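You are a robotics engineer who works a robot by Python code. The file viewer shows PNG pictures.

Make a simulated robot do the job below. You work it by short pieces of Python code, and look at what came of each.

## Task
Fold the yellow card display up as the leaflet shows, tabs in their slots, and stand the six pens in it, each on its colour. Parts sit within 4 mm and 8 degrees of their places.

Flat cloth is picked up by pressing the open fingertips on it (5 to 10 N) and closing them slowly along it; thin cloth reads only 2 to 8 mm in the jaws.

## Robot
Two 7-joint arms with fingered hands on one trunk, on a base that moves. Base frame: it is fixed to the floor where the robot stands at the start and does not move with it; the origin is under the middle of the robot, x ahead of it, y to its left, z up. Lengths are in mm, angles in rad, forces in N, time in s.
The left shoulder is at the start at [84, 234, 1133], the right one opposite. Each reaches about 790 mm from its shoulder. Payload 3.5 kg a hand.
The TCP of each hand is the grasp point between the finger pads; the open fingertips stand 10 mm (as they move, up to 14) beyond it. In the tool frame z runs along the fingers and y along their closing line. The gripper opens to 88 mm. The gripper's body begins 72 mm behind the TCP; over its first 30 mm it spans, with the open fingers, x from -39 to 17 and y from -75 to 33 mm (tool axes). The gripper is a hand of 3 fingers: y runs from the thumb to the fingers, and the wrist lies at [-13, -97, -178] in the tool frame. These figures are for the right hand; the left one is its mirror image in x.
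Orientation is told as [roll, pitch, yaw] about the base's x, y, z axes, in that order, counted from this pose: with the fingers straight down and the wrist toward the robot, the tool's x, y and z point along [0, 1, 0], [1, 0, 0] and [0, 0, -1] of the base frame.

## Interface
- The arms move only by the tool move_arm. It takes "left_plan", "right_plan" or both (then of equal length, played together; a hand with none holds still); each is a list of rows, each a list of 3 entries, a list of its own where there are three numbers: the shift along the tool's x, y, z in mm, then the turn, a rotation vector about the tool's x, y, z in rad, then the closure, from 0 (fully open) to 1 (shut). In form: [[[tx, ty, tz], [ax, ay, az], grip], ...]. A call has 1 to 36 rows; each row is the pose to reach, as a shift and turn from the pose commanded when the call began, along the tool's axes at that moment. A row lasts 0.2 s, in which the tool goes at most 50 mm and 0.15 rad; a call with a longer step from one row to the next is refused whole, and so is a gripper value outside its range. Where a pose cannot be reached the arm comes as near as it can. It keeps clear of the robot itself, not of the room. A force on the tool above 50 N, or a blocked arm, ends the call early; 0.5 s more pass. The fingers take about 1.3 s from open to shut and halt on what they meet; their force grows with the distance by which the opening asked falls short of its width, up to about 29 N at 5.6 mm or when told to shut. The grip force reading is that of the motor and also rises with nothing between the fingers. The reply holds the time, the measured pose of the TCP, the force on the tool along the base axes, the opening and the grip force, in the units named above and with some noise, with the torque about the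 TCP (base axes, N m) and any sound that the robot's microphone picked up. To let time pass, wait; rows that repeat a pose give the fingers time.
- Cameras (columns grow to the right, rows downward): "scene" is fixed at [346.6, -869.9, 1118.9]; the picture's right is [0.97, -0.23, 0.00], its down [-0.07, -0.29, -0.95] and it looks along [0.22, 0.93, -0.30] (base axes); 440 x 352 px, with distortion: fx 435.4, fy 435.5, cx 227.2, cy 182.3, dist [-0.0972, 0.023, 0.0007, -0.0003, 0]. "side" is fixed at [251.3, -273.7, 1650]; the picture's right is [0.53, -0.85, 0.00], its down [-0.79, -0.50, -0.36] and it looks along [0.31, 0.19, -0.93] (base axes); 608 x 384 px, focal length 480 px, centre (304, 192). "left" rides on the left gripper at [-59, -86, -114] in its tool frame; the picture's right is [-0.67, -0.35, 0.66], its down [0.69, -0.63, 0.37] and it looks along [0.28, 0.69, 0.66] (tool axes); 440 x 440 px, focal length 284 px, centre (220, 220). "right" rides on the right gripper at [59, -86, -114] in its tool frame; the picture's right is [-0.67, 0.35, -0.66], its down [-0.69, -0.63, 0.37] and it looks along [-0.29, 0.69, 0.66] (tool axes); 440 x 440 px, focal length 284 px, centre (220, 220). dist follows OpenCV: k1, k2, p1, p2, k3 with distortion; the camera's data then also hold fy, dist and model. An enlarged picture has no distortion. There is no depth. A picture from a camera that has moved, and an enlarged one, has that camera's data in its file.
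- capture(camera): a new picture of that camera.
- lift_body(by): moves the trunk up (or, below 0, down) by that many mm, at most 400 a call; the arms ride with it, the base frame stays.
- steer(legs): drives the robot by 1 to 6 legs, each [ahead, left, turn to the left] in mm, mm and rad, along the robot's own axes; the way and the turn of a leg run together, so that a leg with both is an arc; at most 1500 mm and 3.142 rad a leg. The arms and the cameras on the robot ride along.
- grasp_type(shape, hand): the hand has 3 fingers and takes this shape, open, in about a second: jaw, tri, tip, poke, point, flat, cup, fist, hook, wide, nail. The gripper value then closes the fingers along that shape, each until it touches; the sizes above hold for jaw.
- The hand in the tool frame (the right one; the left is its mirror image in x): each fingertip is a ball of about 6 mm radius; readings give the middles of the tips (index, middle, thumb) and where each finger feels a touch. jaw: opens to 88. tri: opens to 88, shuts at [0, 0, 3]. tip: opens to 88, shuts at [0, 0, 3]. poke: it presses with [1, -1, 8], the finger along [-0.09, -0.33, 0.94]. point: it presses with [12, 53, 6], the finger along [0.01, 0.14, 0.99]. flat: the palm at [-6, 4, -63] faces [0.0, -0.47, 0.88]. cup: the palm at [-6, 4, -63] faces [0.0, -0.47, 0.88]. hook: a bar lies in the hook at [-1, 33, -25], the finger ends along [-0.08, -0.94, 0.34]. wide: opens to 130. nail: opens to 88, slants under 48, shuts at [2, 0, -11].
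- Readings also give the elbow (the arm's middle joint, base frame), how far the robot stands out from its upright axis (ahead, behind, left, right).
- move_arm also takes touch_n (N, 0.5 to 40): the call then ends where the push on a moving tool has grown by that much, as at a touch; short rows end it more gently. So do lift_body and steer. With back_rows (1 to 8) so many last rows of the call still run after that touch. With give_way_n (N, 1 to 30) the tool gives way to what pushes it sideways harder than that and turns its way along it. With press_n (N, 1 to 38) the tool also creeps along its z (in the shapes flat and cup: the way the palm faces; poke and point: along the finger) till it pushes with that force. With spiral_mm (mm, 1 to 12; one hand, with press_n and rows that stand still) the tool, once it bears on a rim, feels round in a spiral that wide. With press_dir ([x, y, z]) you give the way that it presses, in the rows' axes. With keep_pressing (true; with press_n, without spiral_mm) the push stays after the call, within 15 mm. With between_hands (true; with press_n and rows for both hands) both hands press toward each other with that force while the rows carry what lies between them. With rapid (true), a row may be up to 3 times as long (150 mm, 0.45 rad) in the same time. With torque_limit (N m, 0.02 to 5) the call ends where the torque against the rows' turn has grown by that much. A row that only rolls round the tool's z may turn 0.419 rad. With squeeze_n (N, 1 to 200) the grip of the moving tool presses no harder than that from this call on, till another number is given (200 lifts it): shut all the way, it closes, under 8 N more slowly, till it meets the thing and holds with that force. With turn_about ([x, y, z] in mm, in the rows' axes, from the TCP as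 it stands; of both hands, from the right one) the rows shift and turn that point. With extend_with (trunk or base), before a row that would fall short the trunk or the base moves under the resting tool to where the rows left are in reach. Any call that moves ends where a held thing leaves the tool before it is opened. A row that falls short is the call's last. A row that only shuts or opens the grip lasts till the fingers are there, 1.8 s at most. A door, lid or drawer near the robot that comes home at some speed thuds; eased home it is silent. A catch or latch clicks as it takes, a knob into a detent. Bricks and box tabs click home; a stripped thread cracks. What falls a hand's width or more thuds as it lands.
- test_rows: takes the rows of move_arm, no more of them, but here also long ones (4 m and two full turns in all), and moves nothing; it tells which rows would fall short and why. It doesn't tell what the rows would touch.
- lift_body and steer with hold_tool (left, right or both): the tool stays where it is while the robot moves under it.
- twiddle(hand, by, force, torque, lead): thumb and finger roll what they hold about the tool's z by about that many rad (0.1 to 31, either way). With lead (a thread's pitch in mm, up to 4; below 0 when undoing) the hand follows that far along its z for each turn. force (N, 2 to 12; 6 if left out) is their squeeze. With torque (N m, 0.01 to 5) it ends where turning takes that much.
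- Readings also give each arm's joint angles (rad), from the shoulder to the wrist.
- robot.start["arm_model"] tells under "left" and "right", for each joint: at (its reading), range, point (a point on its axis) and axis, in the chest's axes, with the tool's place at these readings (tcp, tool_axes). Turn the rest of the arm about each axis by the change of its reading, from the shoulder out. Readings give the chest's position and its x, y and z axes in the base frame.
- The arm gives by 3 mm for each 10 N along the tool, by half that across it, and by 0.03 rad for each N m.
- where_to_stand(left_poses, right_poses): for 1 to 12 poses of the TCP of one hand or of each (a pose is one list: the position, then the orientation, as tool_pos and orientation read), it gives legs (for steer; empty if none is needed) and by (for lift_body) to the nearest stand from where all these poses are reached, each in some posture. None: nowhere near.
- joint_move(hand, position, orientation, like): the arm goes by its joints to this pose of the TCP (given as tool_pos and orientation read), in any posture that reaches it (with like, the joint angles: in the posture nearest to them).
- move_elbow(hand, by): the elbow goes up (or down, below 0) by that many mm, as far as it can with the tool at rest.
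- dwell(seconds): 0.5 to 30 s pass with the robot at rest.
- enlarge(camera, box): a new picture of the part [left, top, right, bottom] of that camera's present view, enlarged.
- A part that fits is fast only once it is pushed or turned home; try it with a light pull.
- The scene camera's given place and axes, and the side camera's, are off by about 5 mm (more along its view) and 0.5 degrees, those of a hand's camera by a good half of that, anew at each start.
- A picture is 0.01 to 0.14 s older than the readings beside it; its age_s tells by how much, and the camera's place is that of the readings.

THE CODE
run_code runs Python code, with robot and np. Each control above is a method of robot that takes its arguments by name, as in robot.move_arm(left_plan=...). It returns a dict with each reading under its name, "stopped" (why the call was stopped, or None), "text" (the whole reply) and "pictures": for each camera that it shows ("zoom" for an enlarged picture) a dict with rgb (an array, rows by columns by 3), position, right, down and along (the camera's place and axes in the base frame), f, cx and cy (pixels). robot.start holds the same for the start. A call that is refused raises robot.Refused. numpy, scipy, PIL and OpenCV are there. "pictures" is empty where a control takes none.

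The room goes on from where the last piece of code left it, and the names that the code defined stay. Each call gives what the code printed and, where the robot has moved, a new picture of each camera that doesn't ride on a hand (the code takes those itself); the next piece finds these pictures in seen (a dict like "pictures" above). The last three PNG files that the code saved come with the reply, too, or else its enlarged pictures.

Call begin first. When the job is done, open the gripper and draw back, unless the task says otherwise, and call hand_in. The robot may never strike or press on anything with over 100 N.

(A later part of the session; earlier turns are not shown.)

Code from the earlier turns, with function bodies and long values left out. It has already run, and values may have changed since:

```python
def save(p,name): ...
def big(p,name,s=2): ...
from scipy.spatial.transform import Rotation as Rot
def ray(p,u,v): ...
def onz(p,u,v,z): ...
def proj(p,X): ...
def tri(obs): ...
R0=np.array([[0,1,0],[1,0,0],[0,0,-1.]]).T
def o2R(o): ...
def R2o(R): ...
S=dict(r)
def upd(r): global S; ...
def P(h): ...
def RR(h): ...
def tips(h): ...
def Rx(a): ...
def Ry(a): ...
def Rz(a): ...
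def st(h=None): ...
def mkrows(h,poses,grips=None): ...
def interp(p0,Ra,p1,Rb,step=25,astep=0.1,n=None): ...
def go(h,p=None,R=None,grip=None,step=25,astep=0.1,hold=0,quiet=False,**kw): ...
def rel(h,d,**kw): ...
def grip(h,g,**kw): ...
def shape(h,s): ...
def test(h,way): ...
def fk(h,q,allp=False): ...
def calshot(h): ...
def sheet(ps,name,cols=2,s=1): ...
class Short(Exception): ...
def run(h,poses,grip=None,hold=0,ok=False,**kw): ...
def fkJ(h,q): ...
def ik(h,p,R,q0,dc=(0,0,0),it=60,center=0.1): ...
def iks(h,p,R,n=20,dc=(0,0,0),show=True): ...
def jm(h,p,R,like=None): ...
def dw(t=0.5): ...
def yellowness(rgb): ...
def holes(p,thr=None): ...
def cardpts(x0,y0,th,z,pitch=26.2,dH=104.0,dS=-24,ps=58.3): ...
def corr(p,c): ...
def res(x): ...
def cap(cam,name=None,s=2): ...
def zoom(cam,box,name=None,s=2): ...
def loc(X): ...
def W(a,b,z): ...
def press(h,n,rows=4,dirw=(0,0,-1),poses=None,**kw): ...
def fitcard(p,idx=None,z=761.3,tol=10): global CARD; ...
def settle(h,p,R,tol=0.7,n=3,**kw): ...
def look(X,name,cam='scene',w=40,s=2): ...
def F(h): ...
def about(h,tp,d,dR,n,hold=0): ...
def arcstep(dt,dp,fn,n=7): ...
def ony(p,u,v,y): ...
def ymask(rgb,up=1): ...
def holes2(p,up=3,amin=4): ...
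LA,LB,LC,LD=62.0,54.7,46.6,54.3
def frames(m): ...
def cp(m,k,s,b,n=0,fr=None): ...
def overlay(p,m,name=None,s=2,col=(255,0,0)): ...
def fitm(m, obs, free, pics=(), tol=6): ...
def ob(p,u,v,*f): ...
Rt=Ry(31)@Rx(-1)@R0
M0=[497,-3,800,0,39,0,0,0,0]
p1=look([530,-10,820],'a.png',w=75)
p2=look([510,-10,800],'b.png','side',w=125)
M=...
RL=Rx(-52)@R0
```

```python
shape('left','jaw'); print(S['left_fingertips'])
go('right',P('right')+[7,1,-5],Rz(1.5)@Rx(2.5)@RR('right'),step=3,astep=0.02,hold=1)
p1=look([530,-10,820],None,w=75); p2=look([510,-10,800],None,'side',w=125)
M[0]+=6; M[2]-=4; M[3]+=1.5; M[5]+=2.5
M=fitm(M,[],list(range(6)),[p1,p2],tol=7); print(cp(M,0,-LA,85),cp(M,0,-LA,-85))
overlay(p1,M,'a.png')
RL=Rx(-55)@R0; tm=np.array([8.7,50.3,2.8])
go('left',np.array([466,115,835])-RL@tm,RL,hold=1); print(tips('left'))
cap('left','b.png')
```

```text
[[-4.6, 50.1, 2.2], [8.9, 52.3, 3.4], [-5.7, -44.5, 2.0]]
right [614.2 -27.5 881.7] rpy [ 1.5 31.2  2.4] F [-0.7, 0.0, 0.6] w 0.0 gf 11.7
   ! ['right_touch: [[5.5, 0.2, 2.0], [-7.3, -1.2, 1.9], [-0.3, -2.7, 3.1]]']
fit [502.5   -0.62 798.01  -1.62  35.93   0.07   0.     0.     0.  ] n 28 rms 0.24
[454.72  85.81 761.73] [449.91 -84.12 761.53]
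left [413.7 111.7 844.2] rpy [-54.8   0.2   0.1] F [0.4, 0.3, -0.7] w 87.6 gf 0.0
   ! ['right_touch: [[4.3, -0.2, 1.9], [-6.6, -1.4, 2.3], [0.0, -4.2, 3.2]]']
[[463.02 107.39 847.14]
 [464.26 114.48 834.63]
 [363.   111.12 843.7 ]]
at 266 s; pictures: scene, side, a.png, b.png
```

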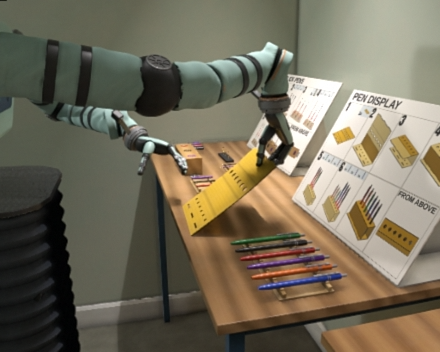

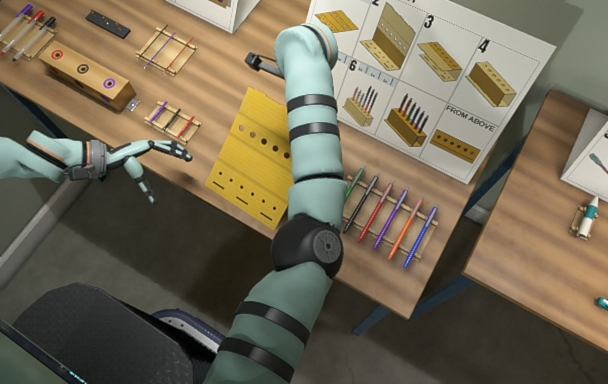

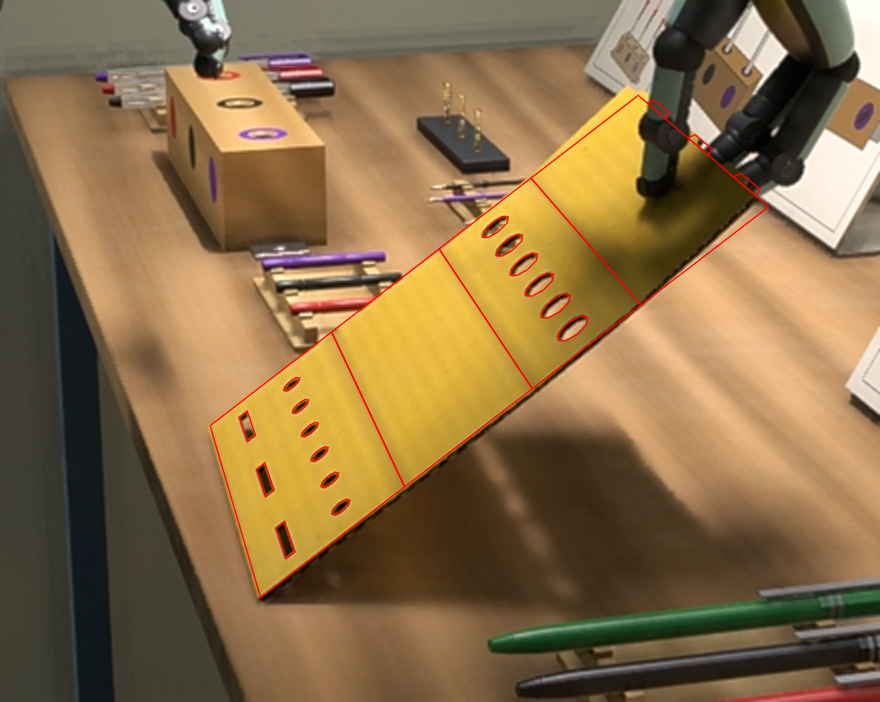

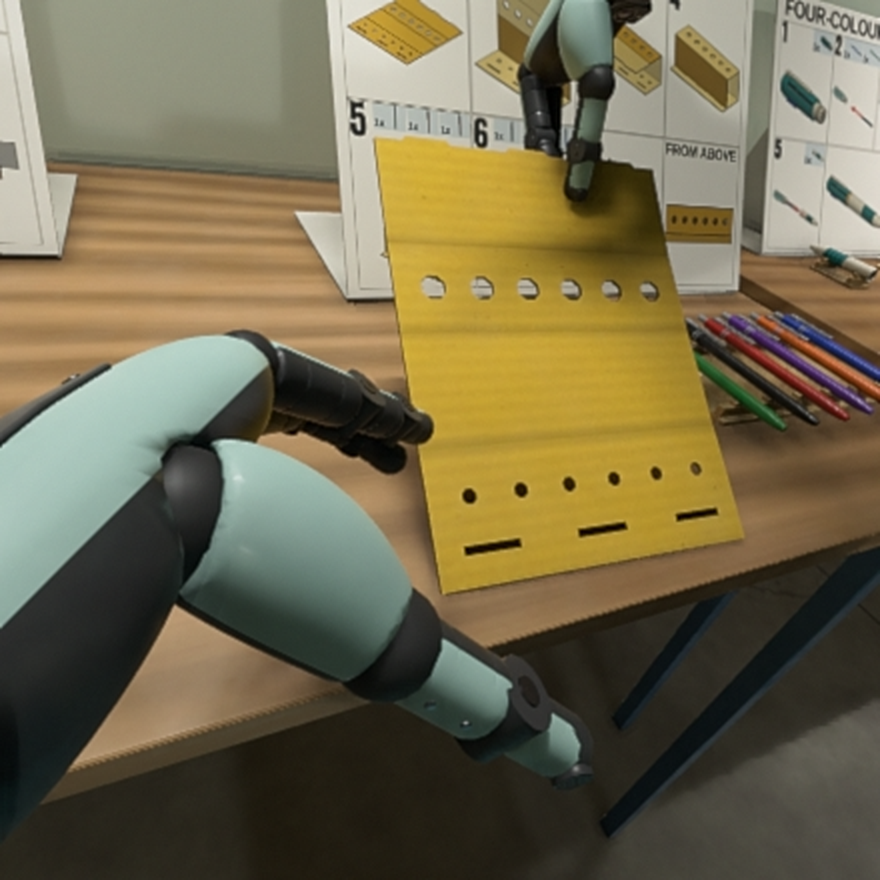

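```python
def run2(pl,pr,hold=0,**kw):
    pl=list(pl)+[pl[-1]]*hold; pr=list(pr)+[pr[-1]]*hold
    r=upd(robot.move_arm(left_plan=mkrows('left',pl),right_plan=mkrows('right',pr),**kw))
    if 'out of reach' in r['text'] or r['stopped']: st(); raise Short(r['stopped'])
    return r
t0=cp(M,0,-32,62,12)
go('left',t0+[-3,15,12]-RL@tm,RL,step=10,quiet=True); settle('left',t0-RL@tm,RL,step=5); print(tips('left')[1],t0)
near=cp(M,0,-LA,0); near[2]=761; u=Rz(M[3])
pl=[];pr=[];P0=P('right');L0=P('left');R0r=RR('right')
def pin(al,be): return u@(LA*np.array([np.cos(al),0,np.sin(al)])+136*np.array([np.cos(be),0,np.sin(be)]))
def lf(al,n): return u@(30*np.array([np.cos(al),0,np.sin(al)])+n*np.array([-np.sin(al),0,np.cos(al)]))
a0=np.radians(M[4])
for i in range(0,21):
    f=i/20; al=a0*(1-f); be=a0+(np.radians(55)-a0)*f
    pr.append((P0+pin(al,be)-pin(a0,a0),R0r)); pl.append((L0+lf(al,7)-lf(a0,12),RL))
run2(pl,pr,hold=2); st(); print(tips('left')[1])
p1=look([530,-10,820],'a.png',w=75); p3=cap('left','b.png')
```

```text
left [422.2  60.2 797.3] rpy [-54.9   0.4   0. ] F [0.38, 0.18, -0.07] w 87.6 gf 0.0
   ! ['right_touch: [[5.2, -1.1, 1.7], [-7.1, -1.4, 1.3], [1.5, -2.4, 2.7]]']
[472.73  62.87 787.58] [471.31  62.3  789.02]
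left [433.8  60.4 780. ] rpy [-55.   -0.5   0.1] F [-0.89, 0.0, 4.03] w 88.0 gf 0.2
right [592.9 -27.8 877. ] rpy [ 1.5 31.2  2.4] F [0.84, -0.69, -0.53] w 0.9 gf 12.2
   ! ['left_touch: [-, [13.2, 53.8, 9.1], -]', 'right_touch: [[6.4, 0.3, 2.6], [-7.9, -1.2, 3.1], [1.1, -3.0, 1.9]]']
[485.48  64.   770.86]
at 277 s; pictures: scene, side, a.png, b.png
```

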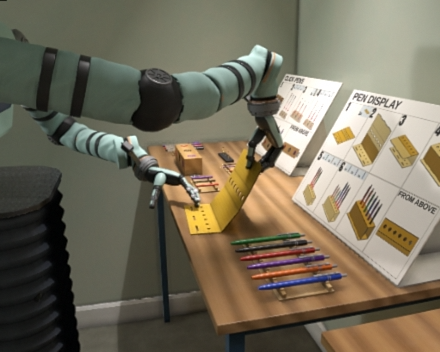

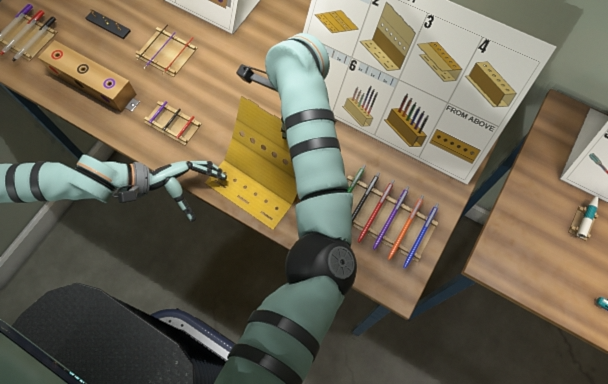

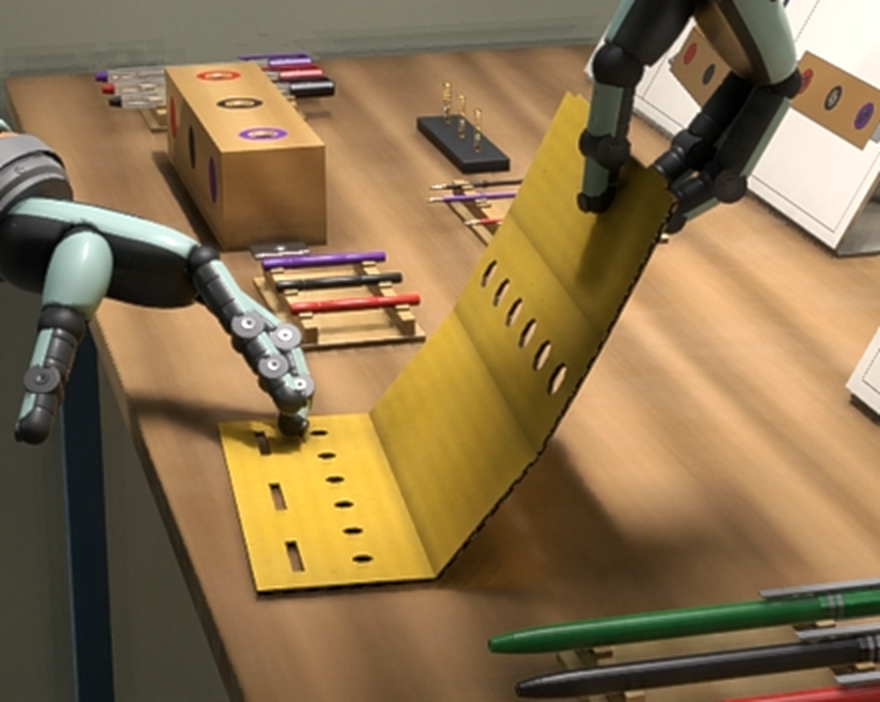

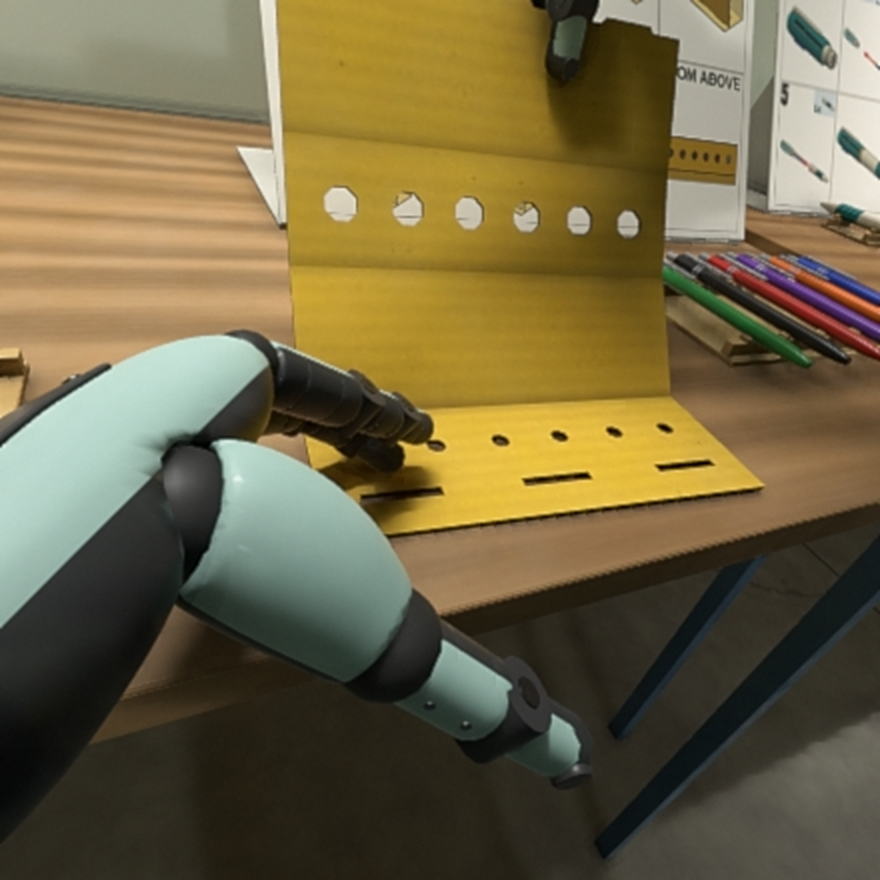

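```python
press('left',11,10,keep_pressing=True); print(tips('left'),S['left_fingertips'])
p1=look([530,-10,820],None,w=75); p3=cap('left')
M=fitm([514,-1,761,-1.6,0,0,48,10,3],[],[0,1,3,6,7],[p1,p3],tol=8)
overlay(p1,M,'a.png'); overlay(p3,M,'b.png')
```

```text
left [434.7  60.3 776.6] rpy [-55.2  -1.4   0.2] F [-0.13, 1.76, 8.94] w 88.0 gf 0.1
   ! ['left_still pressing with: 11', 'left_touch: [-, [11.9, 52.7, 9.8], -]', 'right_touch: [[5.7, 0.3, 3.3], [-8.1, -0.6, 3.3], [1.5, -2.6, 2.1]]']
[[483.92  56.11 780.99]
 [485.19  61.83 769.29]
 [384.04  59.61 774.63]] [[-5.1, 49.3, 1.8], [7.8, 50.3, 3.8], [0.3, -50.7, 0.8]]
fit [516.91   0.11 761.    -2.41   0.     0.    55.44   0.12   3.  ] n 32 rms 1.81
at 279 s; pictures: scene, side, a.png, b.png
```

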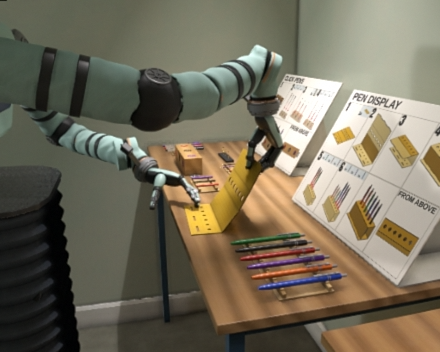

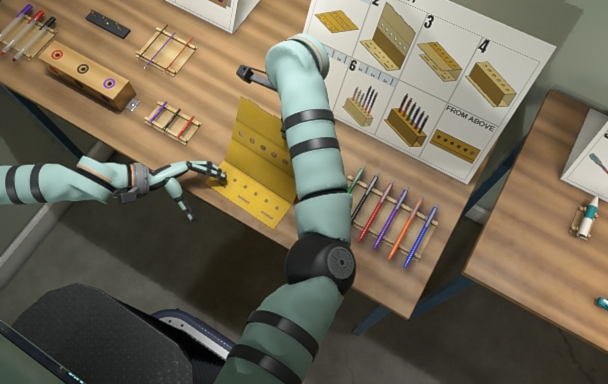

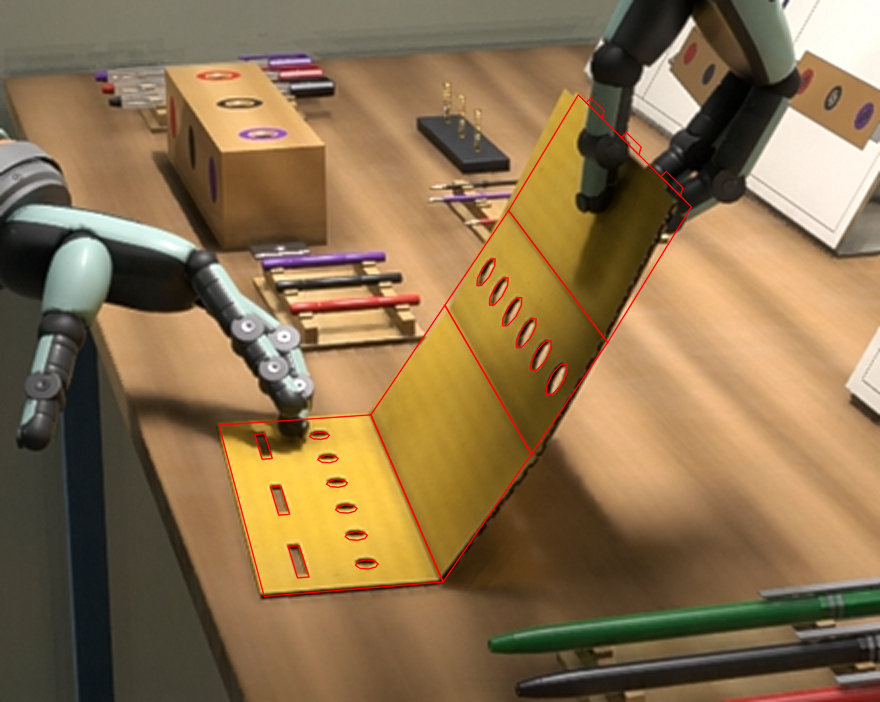

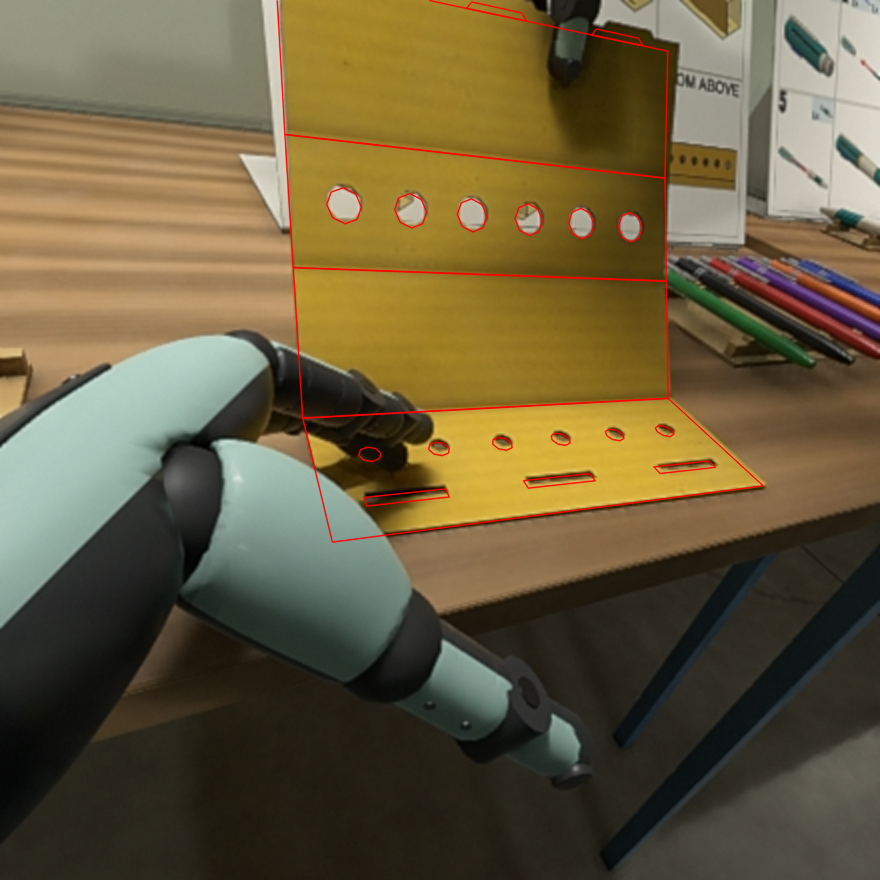

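```python
def swing(h,o,ax,deg,n=None,hold=3,**kw):
    n=n or max(2,int(abs(deg)/2.5)); p0,Ra=P(h),RR(h); poses=[]
    for i in range(1,n+1):
        Q=Rot.from_rotvec(ax*np.radians(deg*i/n)).as_matrix(); poses.append((o+Q@(p0-o),Q@Ra))
    return run(h,poses,hold=hold,**kw)
o1=np.array([516,0,761.]); ax=Rz(-2)@np.array([0,-1.,0])
def log1():
    dw(0.8); r_=P('right')-o1; f=F('right'); rad=r_-ax*(r_@ax)
    print('ang %.1f L %.1f F'%(np.degrees(np.arctan2(rad[2],rad[0])),np.linalg.norm(rad)),f,'M %.3f'%(np.cross(r_,f)@ax/1000),'Tq',S['right_wrist_torque'],'FL',F('left'))
log1()
for i in range(5):
    swing('right',o1,ax,10,hold=0); log1()
p1=look([500,-10,830],'a.png',w=75); p3=cap('left','b.png')
```

```text
ang 56.3 L 139.5 F [ 0.25 -0.68 -0.91] M -0.102 Tq [0.0, 0.0, 0.01] FL [ 0.82  0.7  11.92]
ang 66.4 L 139.8 F [-0.5   0.76 -3.52] M -0.130 Tq [0.06, -0.04, 0.0] FL [ 1.38 -0.85 10.81]
ang 77.0 L 140.4 F [ 0.03 -0.12 -2.99] M -0.099 Tq [-0.01, -0.01, 0.0] FL [ 0.28 -1.32 11.28]
ang 86.5 L 140.6 F [ 0.4  -0.88 -2.01] M -0.077 Tq [0.01, -0.04, 0.02] FL [-2.03  0.29 11.66]
ang 96.8 L 141.6 F [ 0.55 -1.48 -1.13] M -0.066 Tq [-0.01, -0.01, -0.01] FL [-1.4   0.03 10.38]
ang 106.2 L 142.3 F [0.16 2.71 2.88] M -0.123 Tq [0.02, -0.03, -0.02] FL [-1.98 -1.24 10.03]
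at 291 s; pictures: scene, side, a.png, b.png
```

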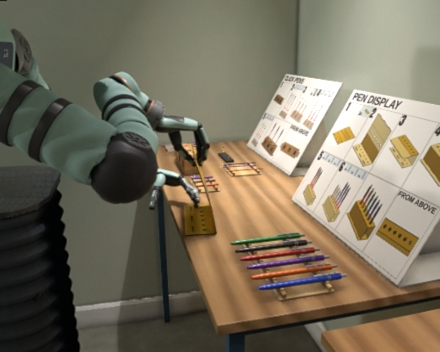

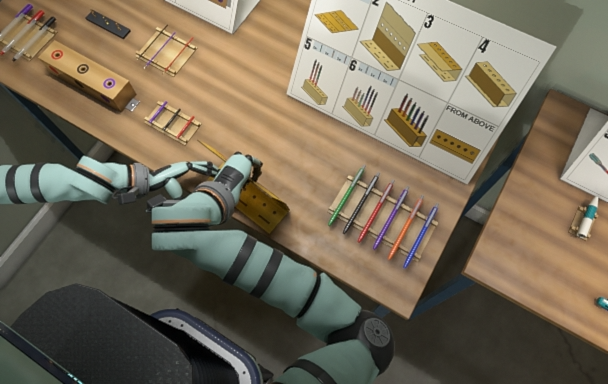

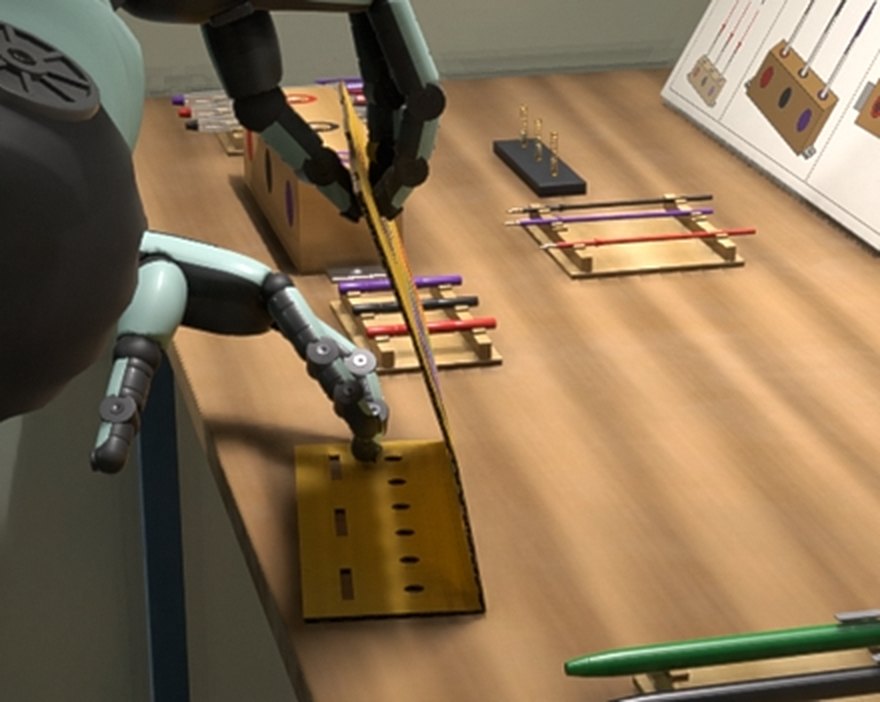

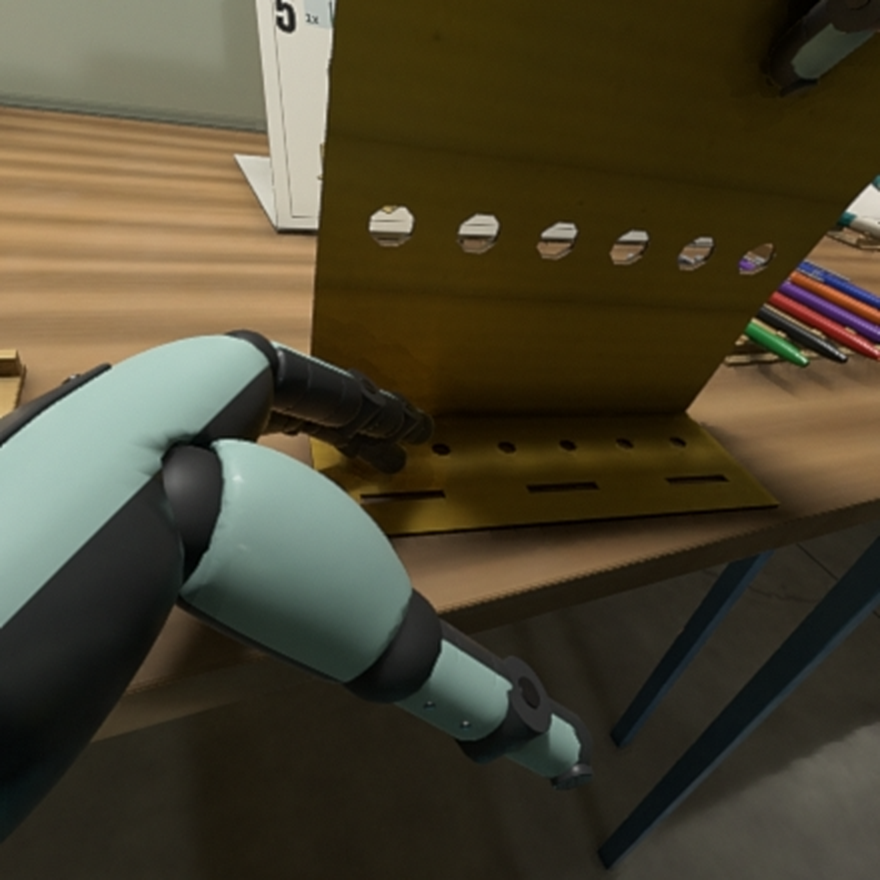

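```python
M=fitm([512,0,761,-5,0,0,106,0,0],[ob(p1,303,616,0,-LA,-85,1),ob(p1,294,445,0,-LA,85,1),ob(p1,483,609,0,0,-85,1)],[0,1,3,6,7],[p3],tol=8)
overlay(p3,M,'b.png')
o1=np.array(M[:3]); ax=Rz(M[3])@np.array([0,-1.,0])
for i in range(4):
    swing('right',o1,ax,-8,hold=0); log1()
p1=look([500,-10,830],'a.png',w=75)
```

```text
fit [510.82  -2.98 761.    -6.75   0.     0.   102.04  -0.02   0.  ] n 13 rms 0.56
ang 95.0 L 140.6 F [0.36 1.85 1.05] M -0.033 Tq [0.02, 0.0, 0.01] FL [-1.77 -1.07 10.76]
ang 87.9 L 138.6 F [0.58 1.49 2.95] M -0.040 Tq [0.02, -0.01, -0.04] FL [-2.13 -1.37 10.77]
ang 80.1 L 140.7 F [1.   2.25 1.77] M -0.058 Tq [0.02, -0.02, -0.05] FL [-1.69 -1.19 10.59]
ang 71.4 L 140.4 F [ 0.02  0.88 -0.54] M -0.013 Tq [0.0, 0.01, -0.05] FL [-1.94 -0.26 11.06]
at 298 s; pictures: scene, side, b.png, a.png
```

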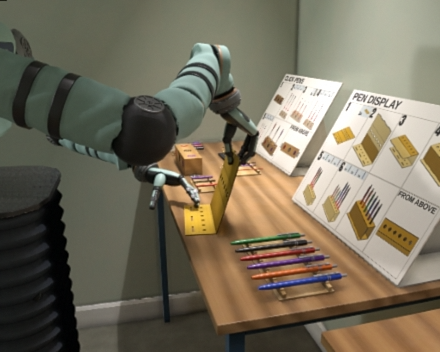

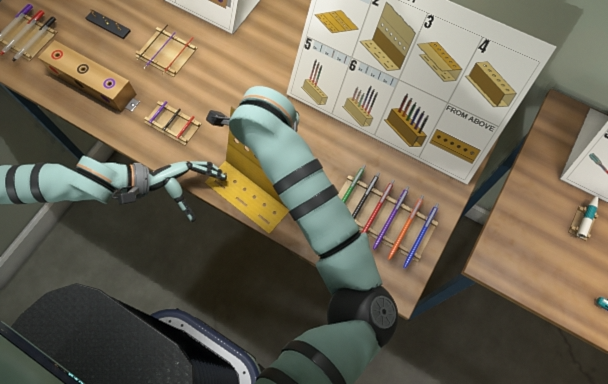

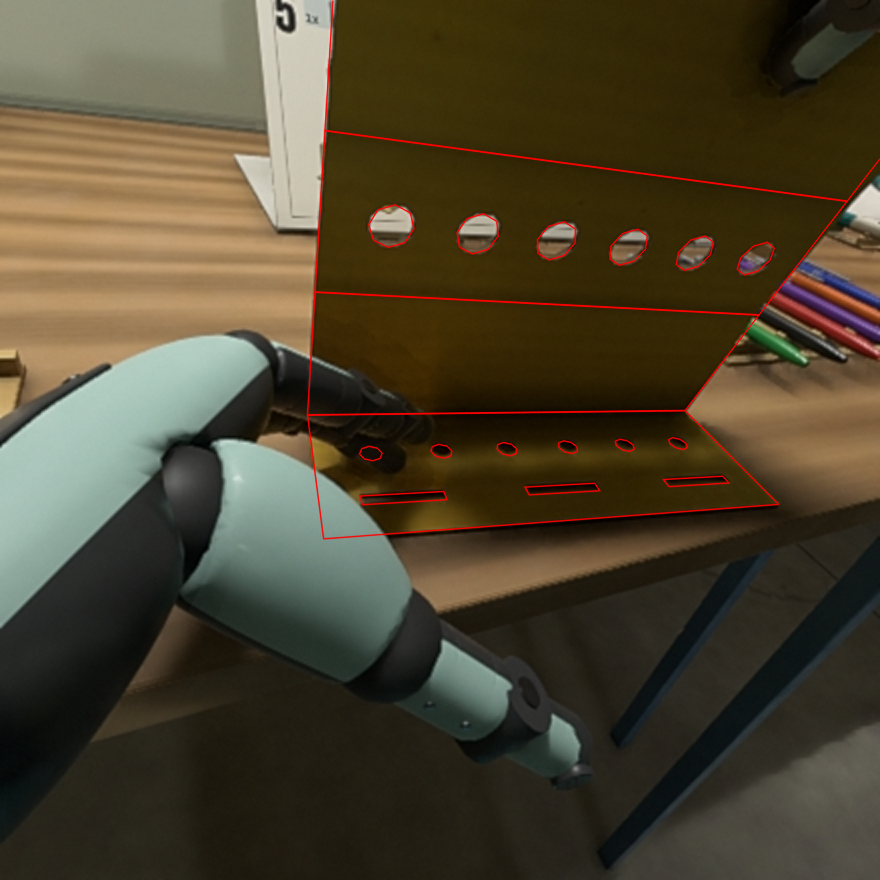

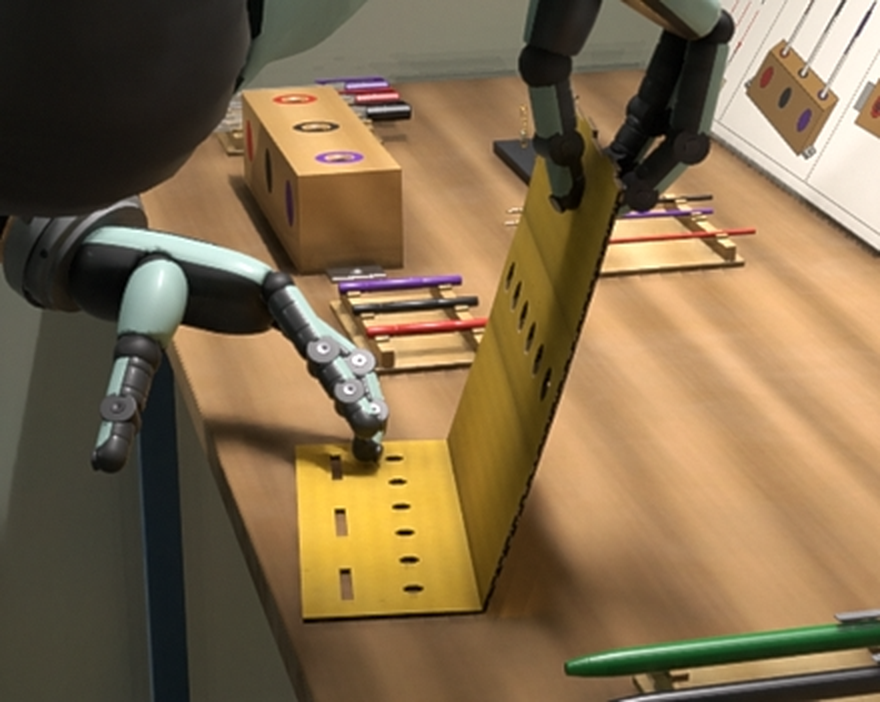

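```python
def sidegrip(m,k,s,b,psi,outer=True,lean=0):
    o,R=frames(m)[k]; ex,ey,n=R.T   # n = inner normal
    z=np.cos(np.radians(psi))*ey+np.sin(np.radians(psi))*ex
    y=n if outer else -n
    Rt=np.array([np.cross(y,z),y,z]).T
    if lean: Rt=Rt@Rx(lean)
    return o+R@[s,b,0],Rt
def mm(t): 
    m=M.copy(); m[6:9]=t; return m
path=[(80,0,0),(80,25,5),(80,55,5),(70,90,5),(60,120,5),(65,100,40),(70,80,80),(75,72,120),(85,85,100),(90,90,90)]
for psi in (10,25):
  for start in (0,2):
    print('psi',psi,'start',start)
    p,R=sidegrip(mm(path[start]),3,28,-72,psi)
    for q,mg,el in iks('right',p,R,n=25,show=False)[:5]:
        q0=q.copy(); worst=9;err=0
        for a,b in zip(path[start:-1],path[start+1:]):
            for f in (0.33,0.66,1):
                p_,R_=sidegrip(mm(np.array(a)*(1-f)+np.array(b)*f),3,28,-72,psi); q,e,mg,ps=ik('right',p_,R_,q,it=20,center=0.05); worst=min(worst,mg); err=max(err,e)
        print('  ',q0,el.round(),'->',q,ps[3].round(),'margin %.2f err %.1f'%(worst,err))
print(S['right_joint angles'])
```

```text
psi 10 start 0
   [ 1.21  0.5  -1.39  0.51 -0.88  2.48 -1.38] [ 345. -296.  991.] -> [ 0.34  0.76 -0.79  1.79 -2.08 -0.1  -2.04] [ 141. -425.  890.] margin 0.34 err 0.0
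   [ 1.21  0.5  -1.4   0.51 -2.08 -2.48 -2.59] [ 345. -296.  991.] -> [ 0.18  0.54 -0.5   1.78 -1.52  0.26 -2.98] [  95. -380.  850.] margin 0.02 err 746.8
   [ 1.1   0.45 -0.88  0.51 -1.35  2.52 -1.27] [ 334. -292.  970.] -> [ 0.34  0.77 -0.8   1.79 -2.06 -0.1  -2.06] [ 142. -425.  890.] margin 0.46 err 0.0
psi 10 start 2
   [ 0.78  0.72 -0.62  1.45 -1.57  1.74 -1.28] [ 262. -394.  940.] -> [ 0.34  0.77 -0.8   1.79 -2.04 -0.1  -2.07] [ 142. -425.  891.] margin 0.52 err 0.0
   [ 1.34  0.98 -1.61  1.47 -0.6   1.27 -1.6 ] [ 322. -410. 1077.] -> [ 1.    0.97 -1.71  1.81 -1.15 -0.85 -2.11] [ 271. -434. 1000.] margin 0.55 err 0.0
   [ 1.7   0.86 -2.23  1.46 -2.47 -1.29  1.85] [ 357. -360. 1145.] -> [ 0.34  0.76 -0.79  1.79 -2.09 -0.1  -2.03] [ 141. -425.  890.] margin 0.28 err 0.0
   [ 0.64  0.31 -0.06  1.44  2.52 -2.41 -2.85] [ 236. -305.  872.] -> [ 0.79 -0.1   1.03  1.08  2.83 -2.84 -2.98] [ 251. -203.  875.] margin 0.02 err 494.5
   [ 0.89  0.84 -0.86  1.46  2.76 -1.56  2.75] [ 277. -411.  976.] -> [ 0.33  0.75 -0.78  1.79  0.9   0.08  1.17] [ 139. -423.  888.] margin 0.24 err 0.0
psi 25 start 0
psi 25 start 2
   [ 1.27  0.82 -1.52  1.19 -0.78  1.69 -1.93] [ 334. -376. 1041.] -> [ 0.22  0.6  -0.52  1.93 -2.55  0.47 -2.15] [ 109. -393.  860.] margin 0.09 err 0.0
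   [ 0.94  0.69 -0.84  1.18 -1.43  1.95 -1.74] [ 296. -370.  961.] -> [ 0.22  0.6  -0.52  1.93 -2.55  0.48 -2.16] [ 108. -393.  859.] margin 0.15 err 0.0
   [ 1.57  0.75 -2.12  1.18 -2.41 -1.68  1.92] [ 364. -339. 1100.] -> [ 0.22  0.6  -0.52  1.93 -2.55  0.47 -2.15] [ 109. -394.  860.] margin 0.08 err 0.0
   [ 0.75  0.33 -0.15  1.16  2.82 -2.6  -2.98] [ 266. -300.  893.] -> [ 1.2   1.01 -1.87  1.95 -0.72 -0.82 -2.53] [ 298. -430. 1046.] margin 0.02 err 552.4
[1.251, 0.508, -0.829, 1.593, 1.456, -1.993, 1.728]
at 298 s; pictures: none, as the robot has not moved
```

```python
press('left',20,10,keep_pressing=True); print(tips('left'))
def refit(free=(0,1,3,6,7),tol=8,scene=False,name=None):
    global M
    ps=[cap('left')]
    if scene: ps.append(look(cp(M,1,40,0),None,w=75))
    M=fitm(M,[],list(free),ps,tol)
    if name: overlay(ps[0],M,name)
    return ps
M[6]=71; refit()
o,R=frames(M)[3]; gp=R.T@(P('right')-o); print('grip in D',gp)
o1=np.array(M[:3]); ax=Rz(M[3])@np.array([0,-1.,0])
for d in (20,15,8,6):
    swing('right',o1,ax,d,hold=0); log1(); M[6]+=d; refit(name='b.png'); o1=np.array(M[:3]); ax=Rz(M[3])@np.array([0,-1.,0]); print(S['last']['text'].split('left_touch')[-1][:60] if 'left_touch' in S['last']['text'] else '')
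p1=look([500,-10,830],'a.png',w=75)
```

```text
left [433.9  59.6 773.4] rpy [-55.3  -2.5   0. ] F [-3.1, 0.7, 17.81] w 87.6 gf 0.1
   ! ['left_still pressing with: 20', 'left_touch: [-, [11.5, 53.0, 9.6], -]', 'right_touch: [[6.7, 1.0, 3.4], [-9.5, -1.8, 3.4], [0.3, -4.9, 2.3]]']
[[483.01  55.22 778.73]
 [484.5   61.54 767.72]
 [383.28  59.11 770.47]]
fit [511.87  -4.32 761.    -7.07   0.     0.    70.85   3.38   0.  ] n 13 rms 0.40
grip in D [ 38.8  -22.87  -0.93]
ang 91.7 L 138.7 F [ 0.29 -0.55  2.19] M -0.058 Tq [0.02, 0.0, -0.03] FL [-2.64 -0.76 21.03]
fit [512.55  -3.93 761.    -7.58   0.     0.    91.18   0.05   0.  ] n 13 rms 0.37
: [-, [12.9, 53.4, 9.9], -]
left_joint angles: [0.36, 0.784,
ang 107.4 L 139.4 F [-0.04 -0.54  2.15] M -0.095 Tq [0.01, -0.01, -0.04] FL [-1.4  -1.69 20.32]
fit [512.49  -4.22 761.    -7.88   0.     0.   106.65   0.     0.  ] n 8 rms 0.27
: [-, [12.8, 53.1, 9.8], -]
left_joint angles: [0.36, 0.782,
ang 115.0 L 139.6 F [-0.83 -1.61  2.09] M -0.048 Tq [0.01, 0.01, -0.01] FL [-1.53 -0.62 20.88]
fit [512.02  -4.01 761.    -7.59   0.     0.   114.4   -0.     0.  ] n 8 rms 0.40
: [-, [13.3, 53.1, 9.0], -]
left_joint angles: [0.36, 0.782,
ang 121.3 L 139.8 F [-1.52 -2.54  2.67] M -0.055 Tq [0.0, -0.02, -0.03] FL [-0.74  0.43 20.23]
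fit [509.17  -2.14 761.    -6.96   0.     0.   118.24  -0.07   0.  ] n 11 rms 2.72
: [-, [13.7, 52.7, 9.1], -]
left_joint angles: [0.358, 0.778
at 309 s; pictures: scene, side, b.png, a.png
```

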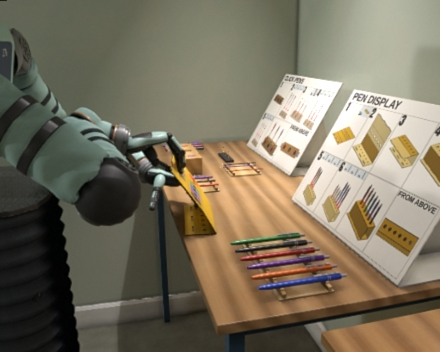

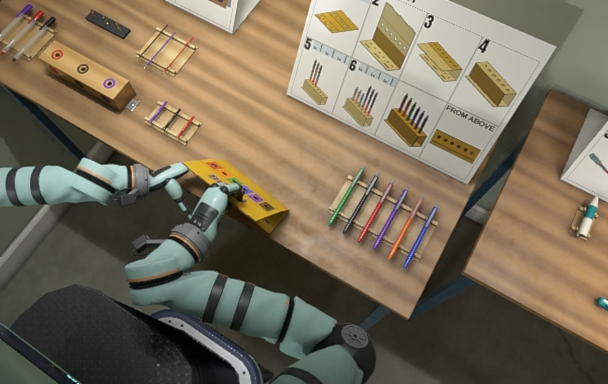

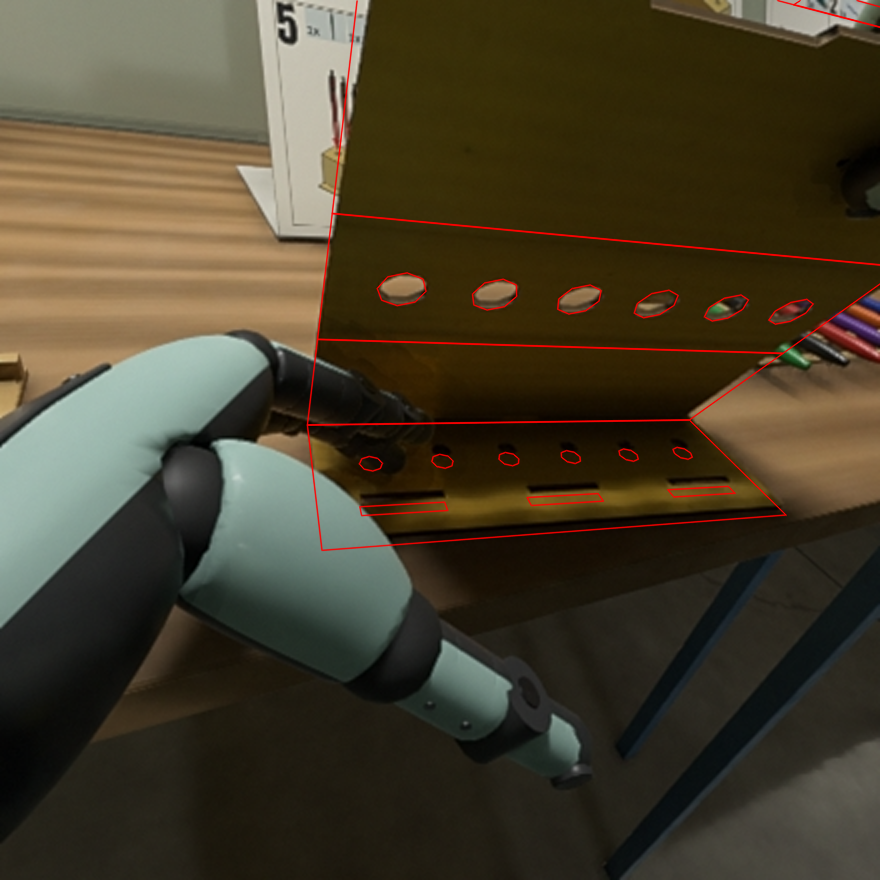

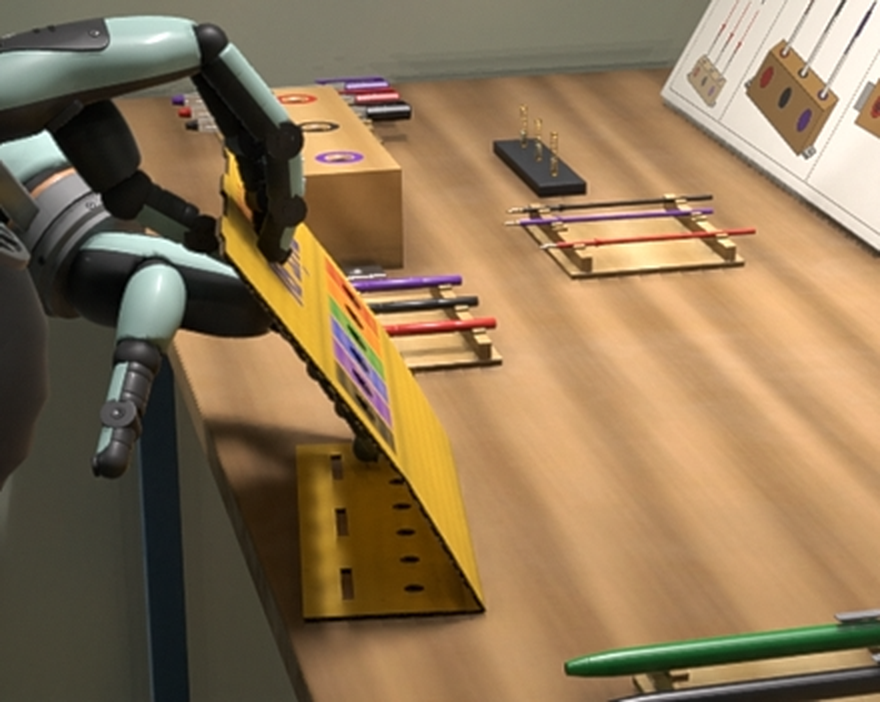

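```python
M[:4]=[512.3,-4.1,761,-7.7]; M[6]=121
o1=np.array(M[:3]); ax=Rz(M[3])@np.array([0,-1.,0])
swing('right',o1,ax,3,hold=0); log1(); st()
swing('right',o1,ax,-20,hold=0); log1(); M[6]=104; refit()
o,R=frames(M)[3]; gp=R.T@(P('right')-o); Rg=R.T@RR('right'); print(gp,Rg)
def Dpose(t,lag=0):
    o,R=frames(mm(t))[3]; return o+R@gp, R@Ry(lag)@Rg
def Dpath(ts,lags=None,da=3):
    out=[]; lags=lags or [0]*len(ts)
    for a,b,la,lb in zip(ts[:-1],ts[1:],lags[:-1],lags[1:]):
        a=np.array(a,float);b=np.array(b,float); n=int(np.ceil(max(np.abs(b-a).max(),abs((b-a).sum()-(lb-la)))/da))
        for i in range(1,n+1): f=i/n; out.append(Dpose(a+(b-a)*f,la+(lb-la)*f))
    return out
ts=[tuple(M[6:9]),(100,20,8),(90,50,15),(80,80,15),(66,108,15)]; lags=[0,0,5,15,22]
print(robot.test_rows(right_plan=mkrows('right',Dpath(ts,lags,8)))['text'])
for t,l in zip(ts,lags): p,R=Dpose(t,l); print(p,np.degrees(R2o(R)))
```

```text
ang 124.3 L 139.3 F [-1.15 -1.91  1.98] M -0.055 Tq [0.04, -0.01, -0.04] FL [-0.93  0.3  20.29]
left [433.9  60.6 776.6] rpy [-55.3  -2.7   0.1] F [-0.93, 0.3, 20.29] w 88.1 gf 0.2
right [430.5 -18.8 875.7] rpy [ -6.7 -38.5   4.5] F [-1.15, -1.91, 1.98] w 0.2 gf 12.1
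   ! ['left_still pressing with: 20', 'left_touch: [-, [13.5, 52.6, 8.4], -]', 'right_touch: [[7.7, -1.5, 3.2], [-7.4, -3.3, 2.4], [1.0, -3.9, 2.0]]']
ang 104.1 L 139.1 F [-0.15 -0.44  0.7 ] M -0.012 Tq [0.04, -0.01, -0.04] FL [-0.4   0.83 20.81]
fit [516.04  -6.02 761.    -8.     0.     0.   103.81  -0.     0.  ] n 9 rms 0.54
[ 38.76 -22.78   4.64] [[ 0.    0.1  -1.  ]
 [ 0.99  0.17  0.02]
 [ 0.17 -0.98 -0.09]]
every row is in reach
right fingertips at the last pose, as now bent (base frame): [[456.0, -12.0, 804.0], [454.0, -28.0, 806.0], [453.0, -20.0, 796.0]]
[475.3 -23.3 895.9] [ -2.29 -19.08   2.29]
[453.14 -20.18 882.91] [ -8.02 -42.78   5.3 ]
[440.79 -18.45 857.82] [-19.28 -63.81  14.5 ]
[440.28 -18.38 829.56] [-32.16 -72.65  26.5 ]
[451.82 -20.   805.19] [-51.19 -77.78  44.93]
at 313 s; pictures: scene, side
```

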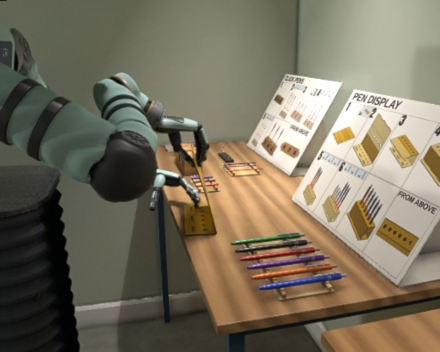

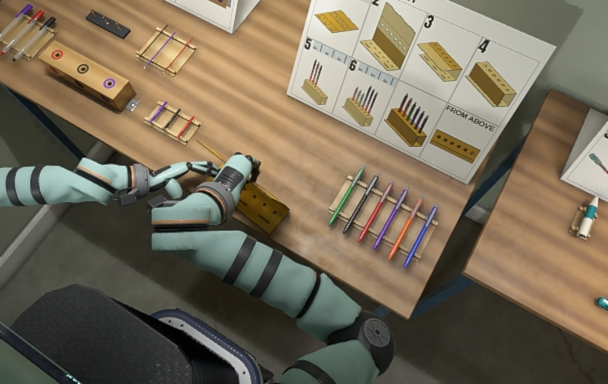

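```python
p1=look([500,-10,830],None,w=75); p2=look([480,-40,770],None,'side',w=70)
M[:4]=[511.5,-3.5,761,-7.2]
Mb=fitm(M,[ob(p1,303,616,0,-LA,-85,1),ob(p1,294,445,0,-LA,85,1)],[0,1,3],[p1,p2],tol=4)
M[:4]=Mb[:4]
overlay(p1,M,'a.png'); overlay(p2,M,'b.png')
o,R=frames(M)[3]; gp=R.T@(P('right')-o); print(gp)
```

```text
fit [511.19  -1.83 761.    -6.09   0.     0.   103.81  -0.     0.  ] n 7 rms 0.56
[ 37.67 -25.15   0.24]
at 313 s; pictures: a.png, b.png
```

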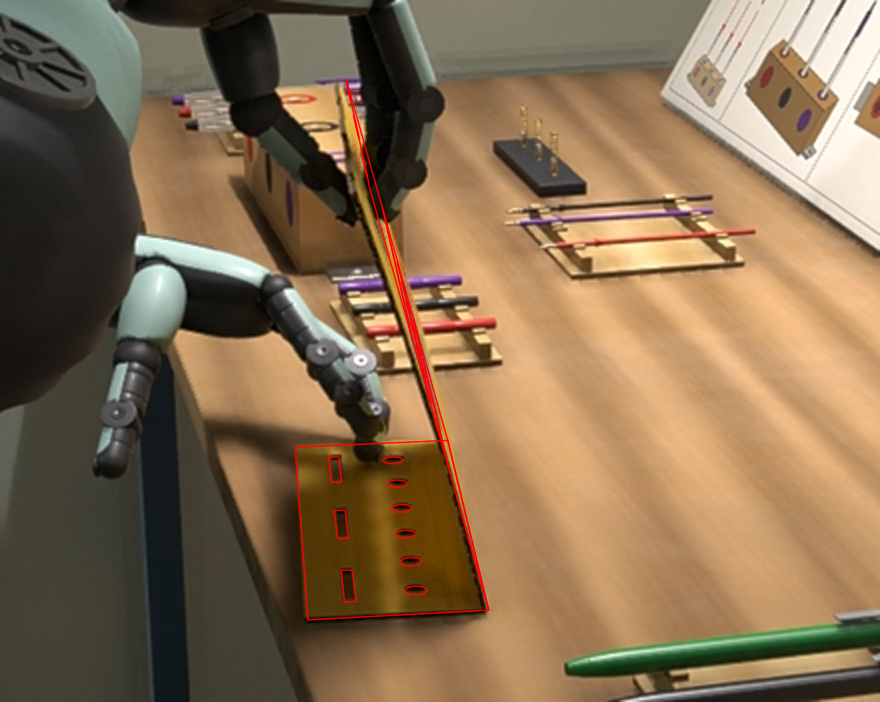

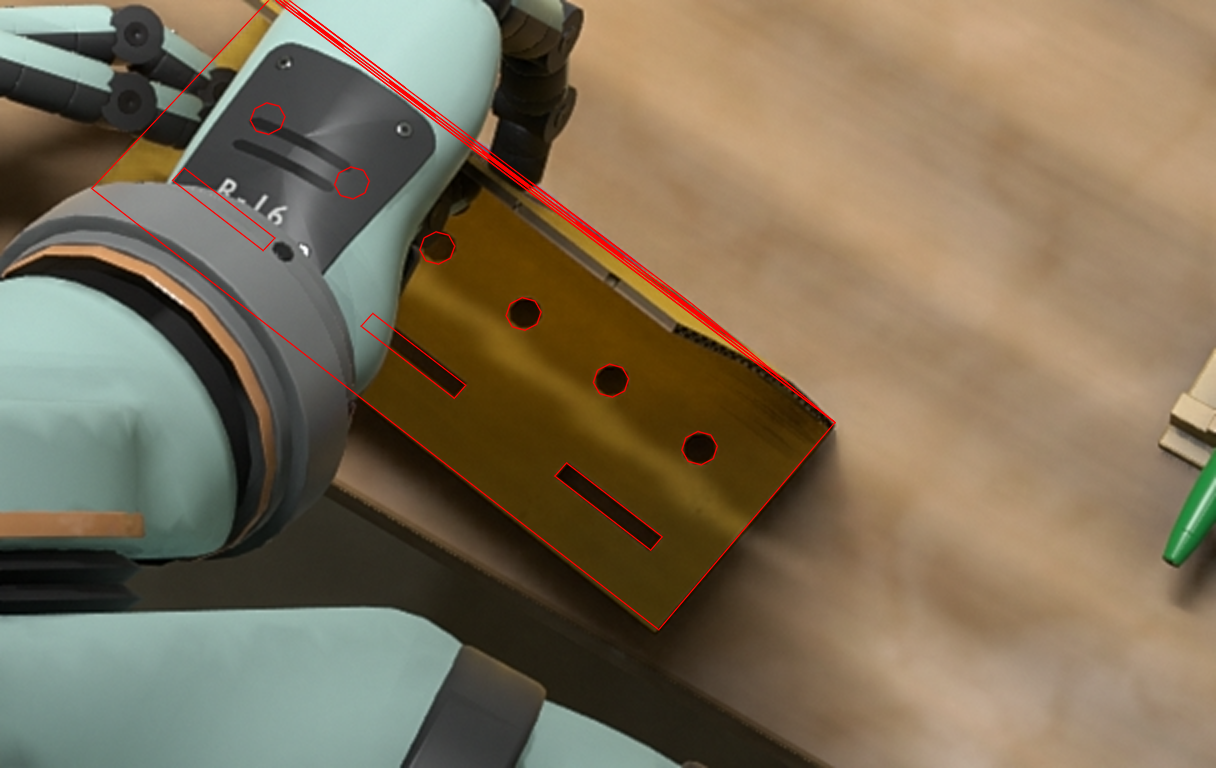

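```python
M[1]=-2.2; M[3]=-6.3
Rg=np.array([[0,0,-1],[1,0,0],[0,-1,0.]]); gp=np.array([38,-24.5,0.])
p,R=Dpose((104,8,8)); go('right',p,R,step=3,astep=0.04,hold=2)
run('right',Dpath([(104,8,8),(102,22,10),(96,40,14)],[0,0,3]),hold=3); st()
M[6:9]=[96,40,14]; ps=refit(free=(6,7),scene=True,name='b.png'); overlay(ps[1],M,'a.png')
```

```text
right [457.8 -21.7 890.1] rpy [  0.2 -29.5  -6.1] F [-0.26, -1.82, 1.3] w 0.3 gf 11.9
   ! ['left_still pressing with: 20', 'left_touch: [-, [13.1, 52.9, 9.2], -]', 'right_touch: [[6.4, -0.4, 2.6], [-8.5, -1.3, 2.9], [1.2, -4.2, 1.4]]']
left [434.8  60.1 775.5] rpy [-55.3  -2.7   0.1] F [0.36, 0.67, 20.25] w 88.0 gf 0.1
right [435.2 -17.7 866.5] rpy [ -0.7 -57.5  -5.8] F [-2.95, -1.94, 4.53] w 0.0 gf 12.1
   ! ['left_still pressing with: 20', 'left_touch: [-, [12.1, 52.1, 9.1], -]', 'right_touch: [[5.5, -1.1, 2.9], [-10.5, -1.1, 3.1], [0.3, -3.5, 1.6]]']
fit [511.19  -2.2  761.    -6.3    0.     0.   100.22  33.86  14.  ] n 13 rms 2.48
at 318 s; pictures: scene, side, b.png, a.png
```

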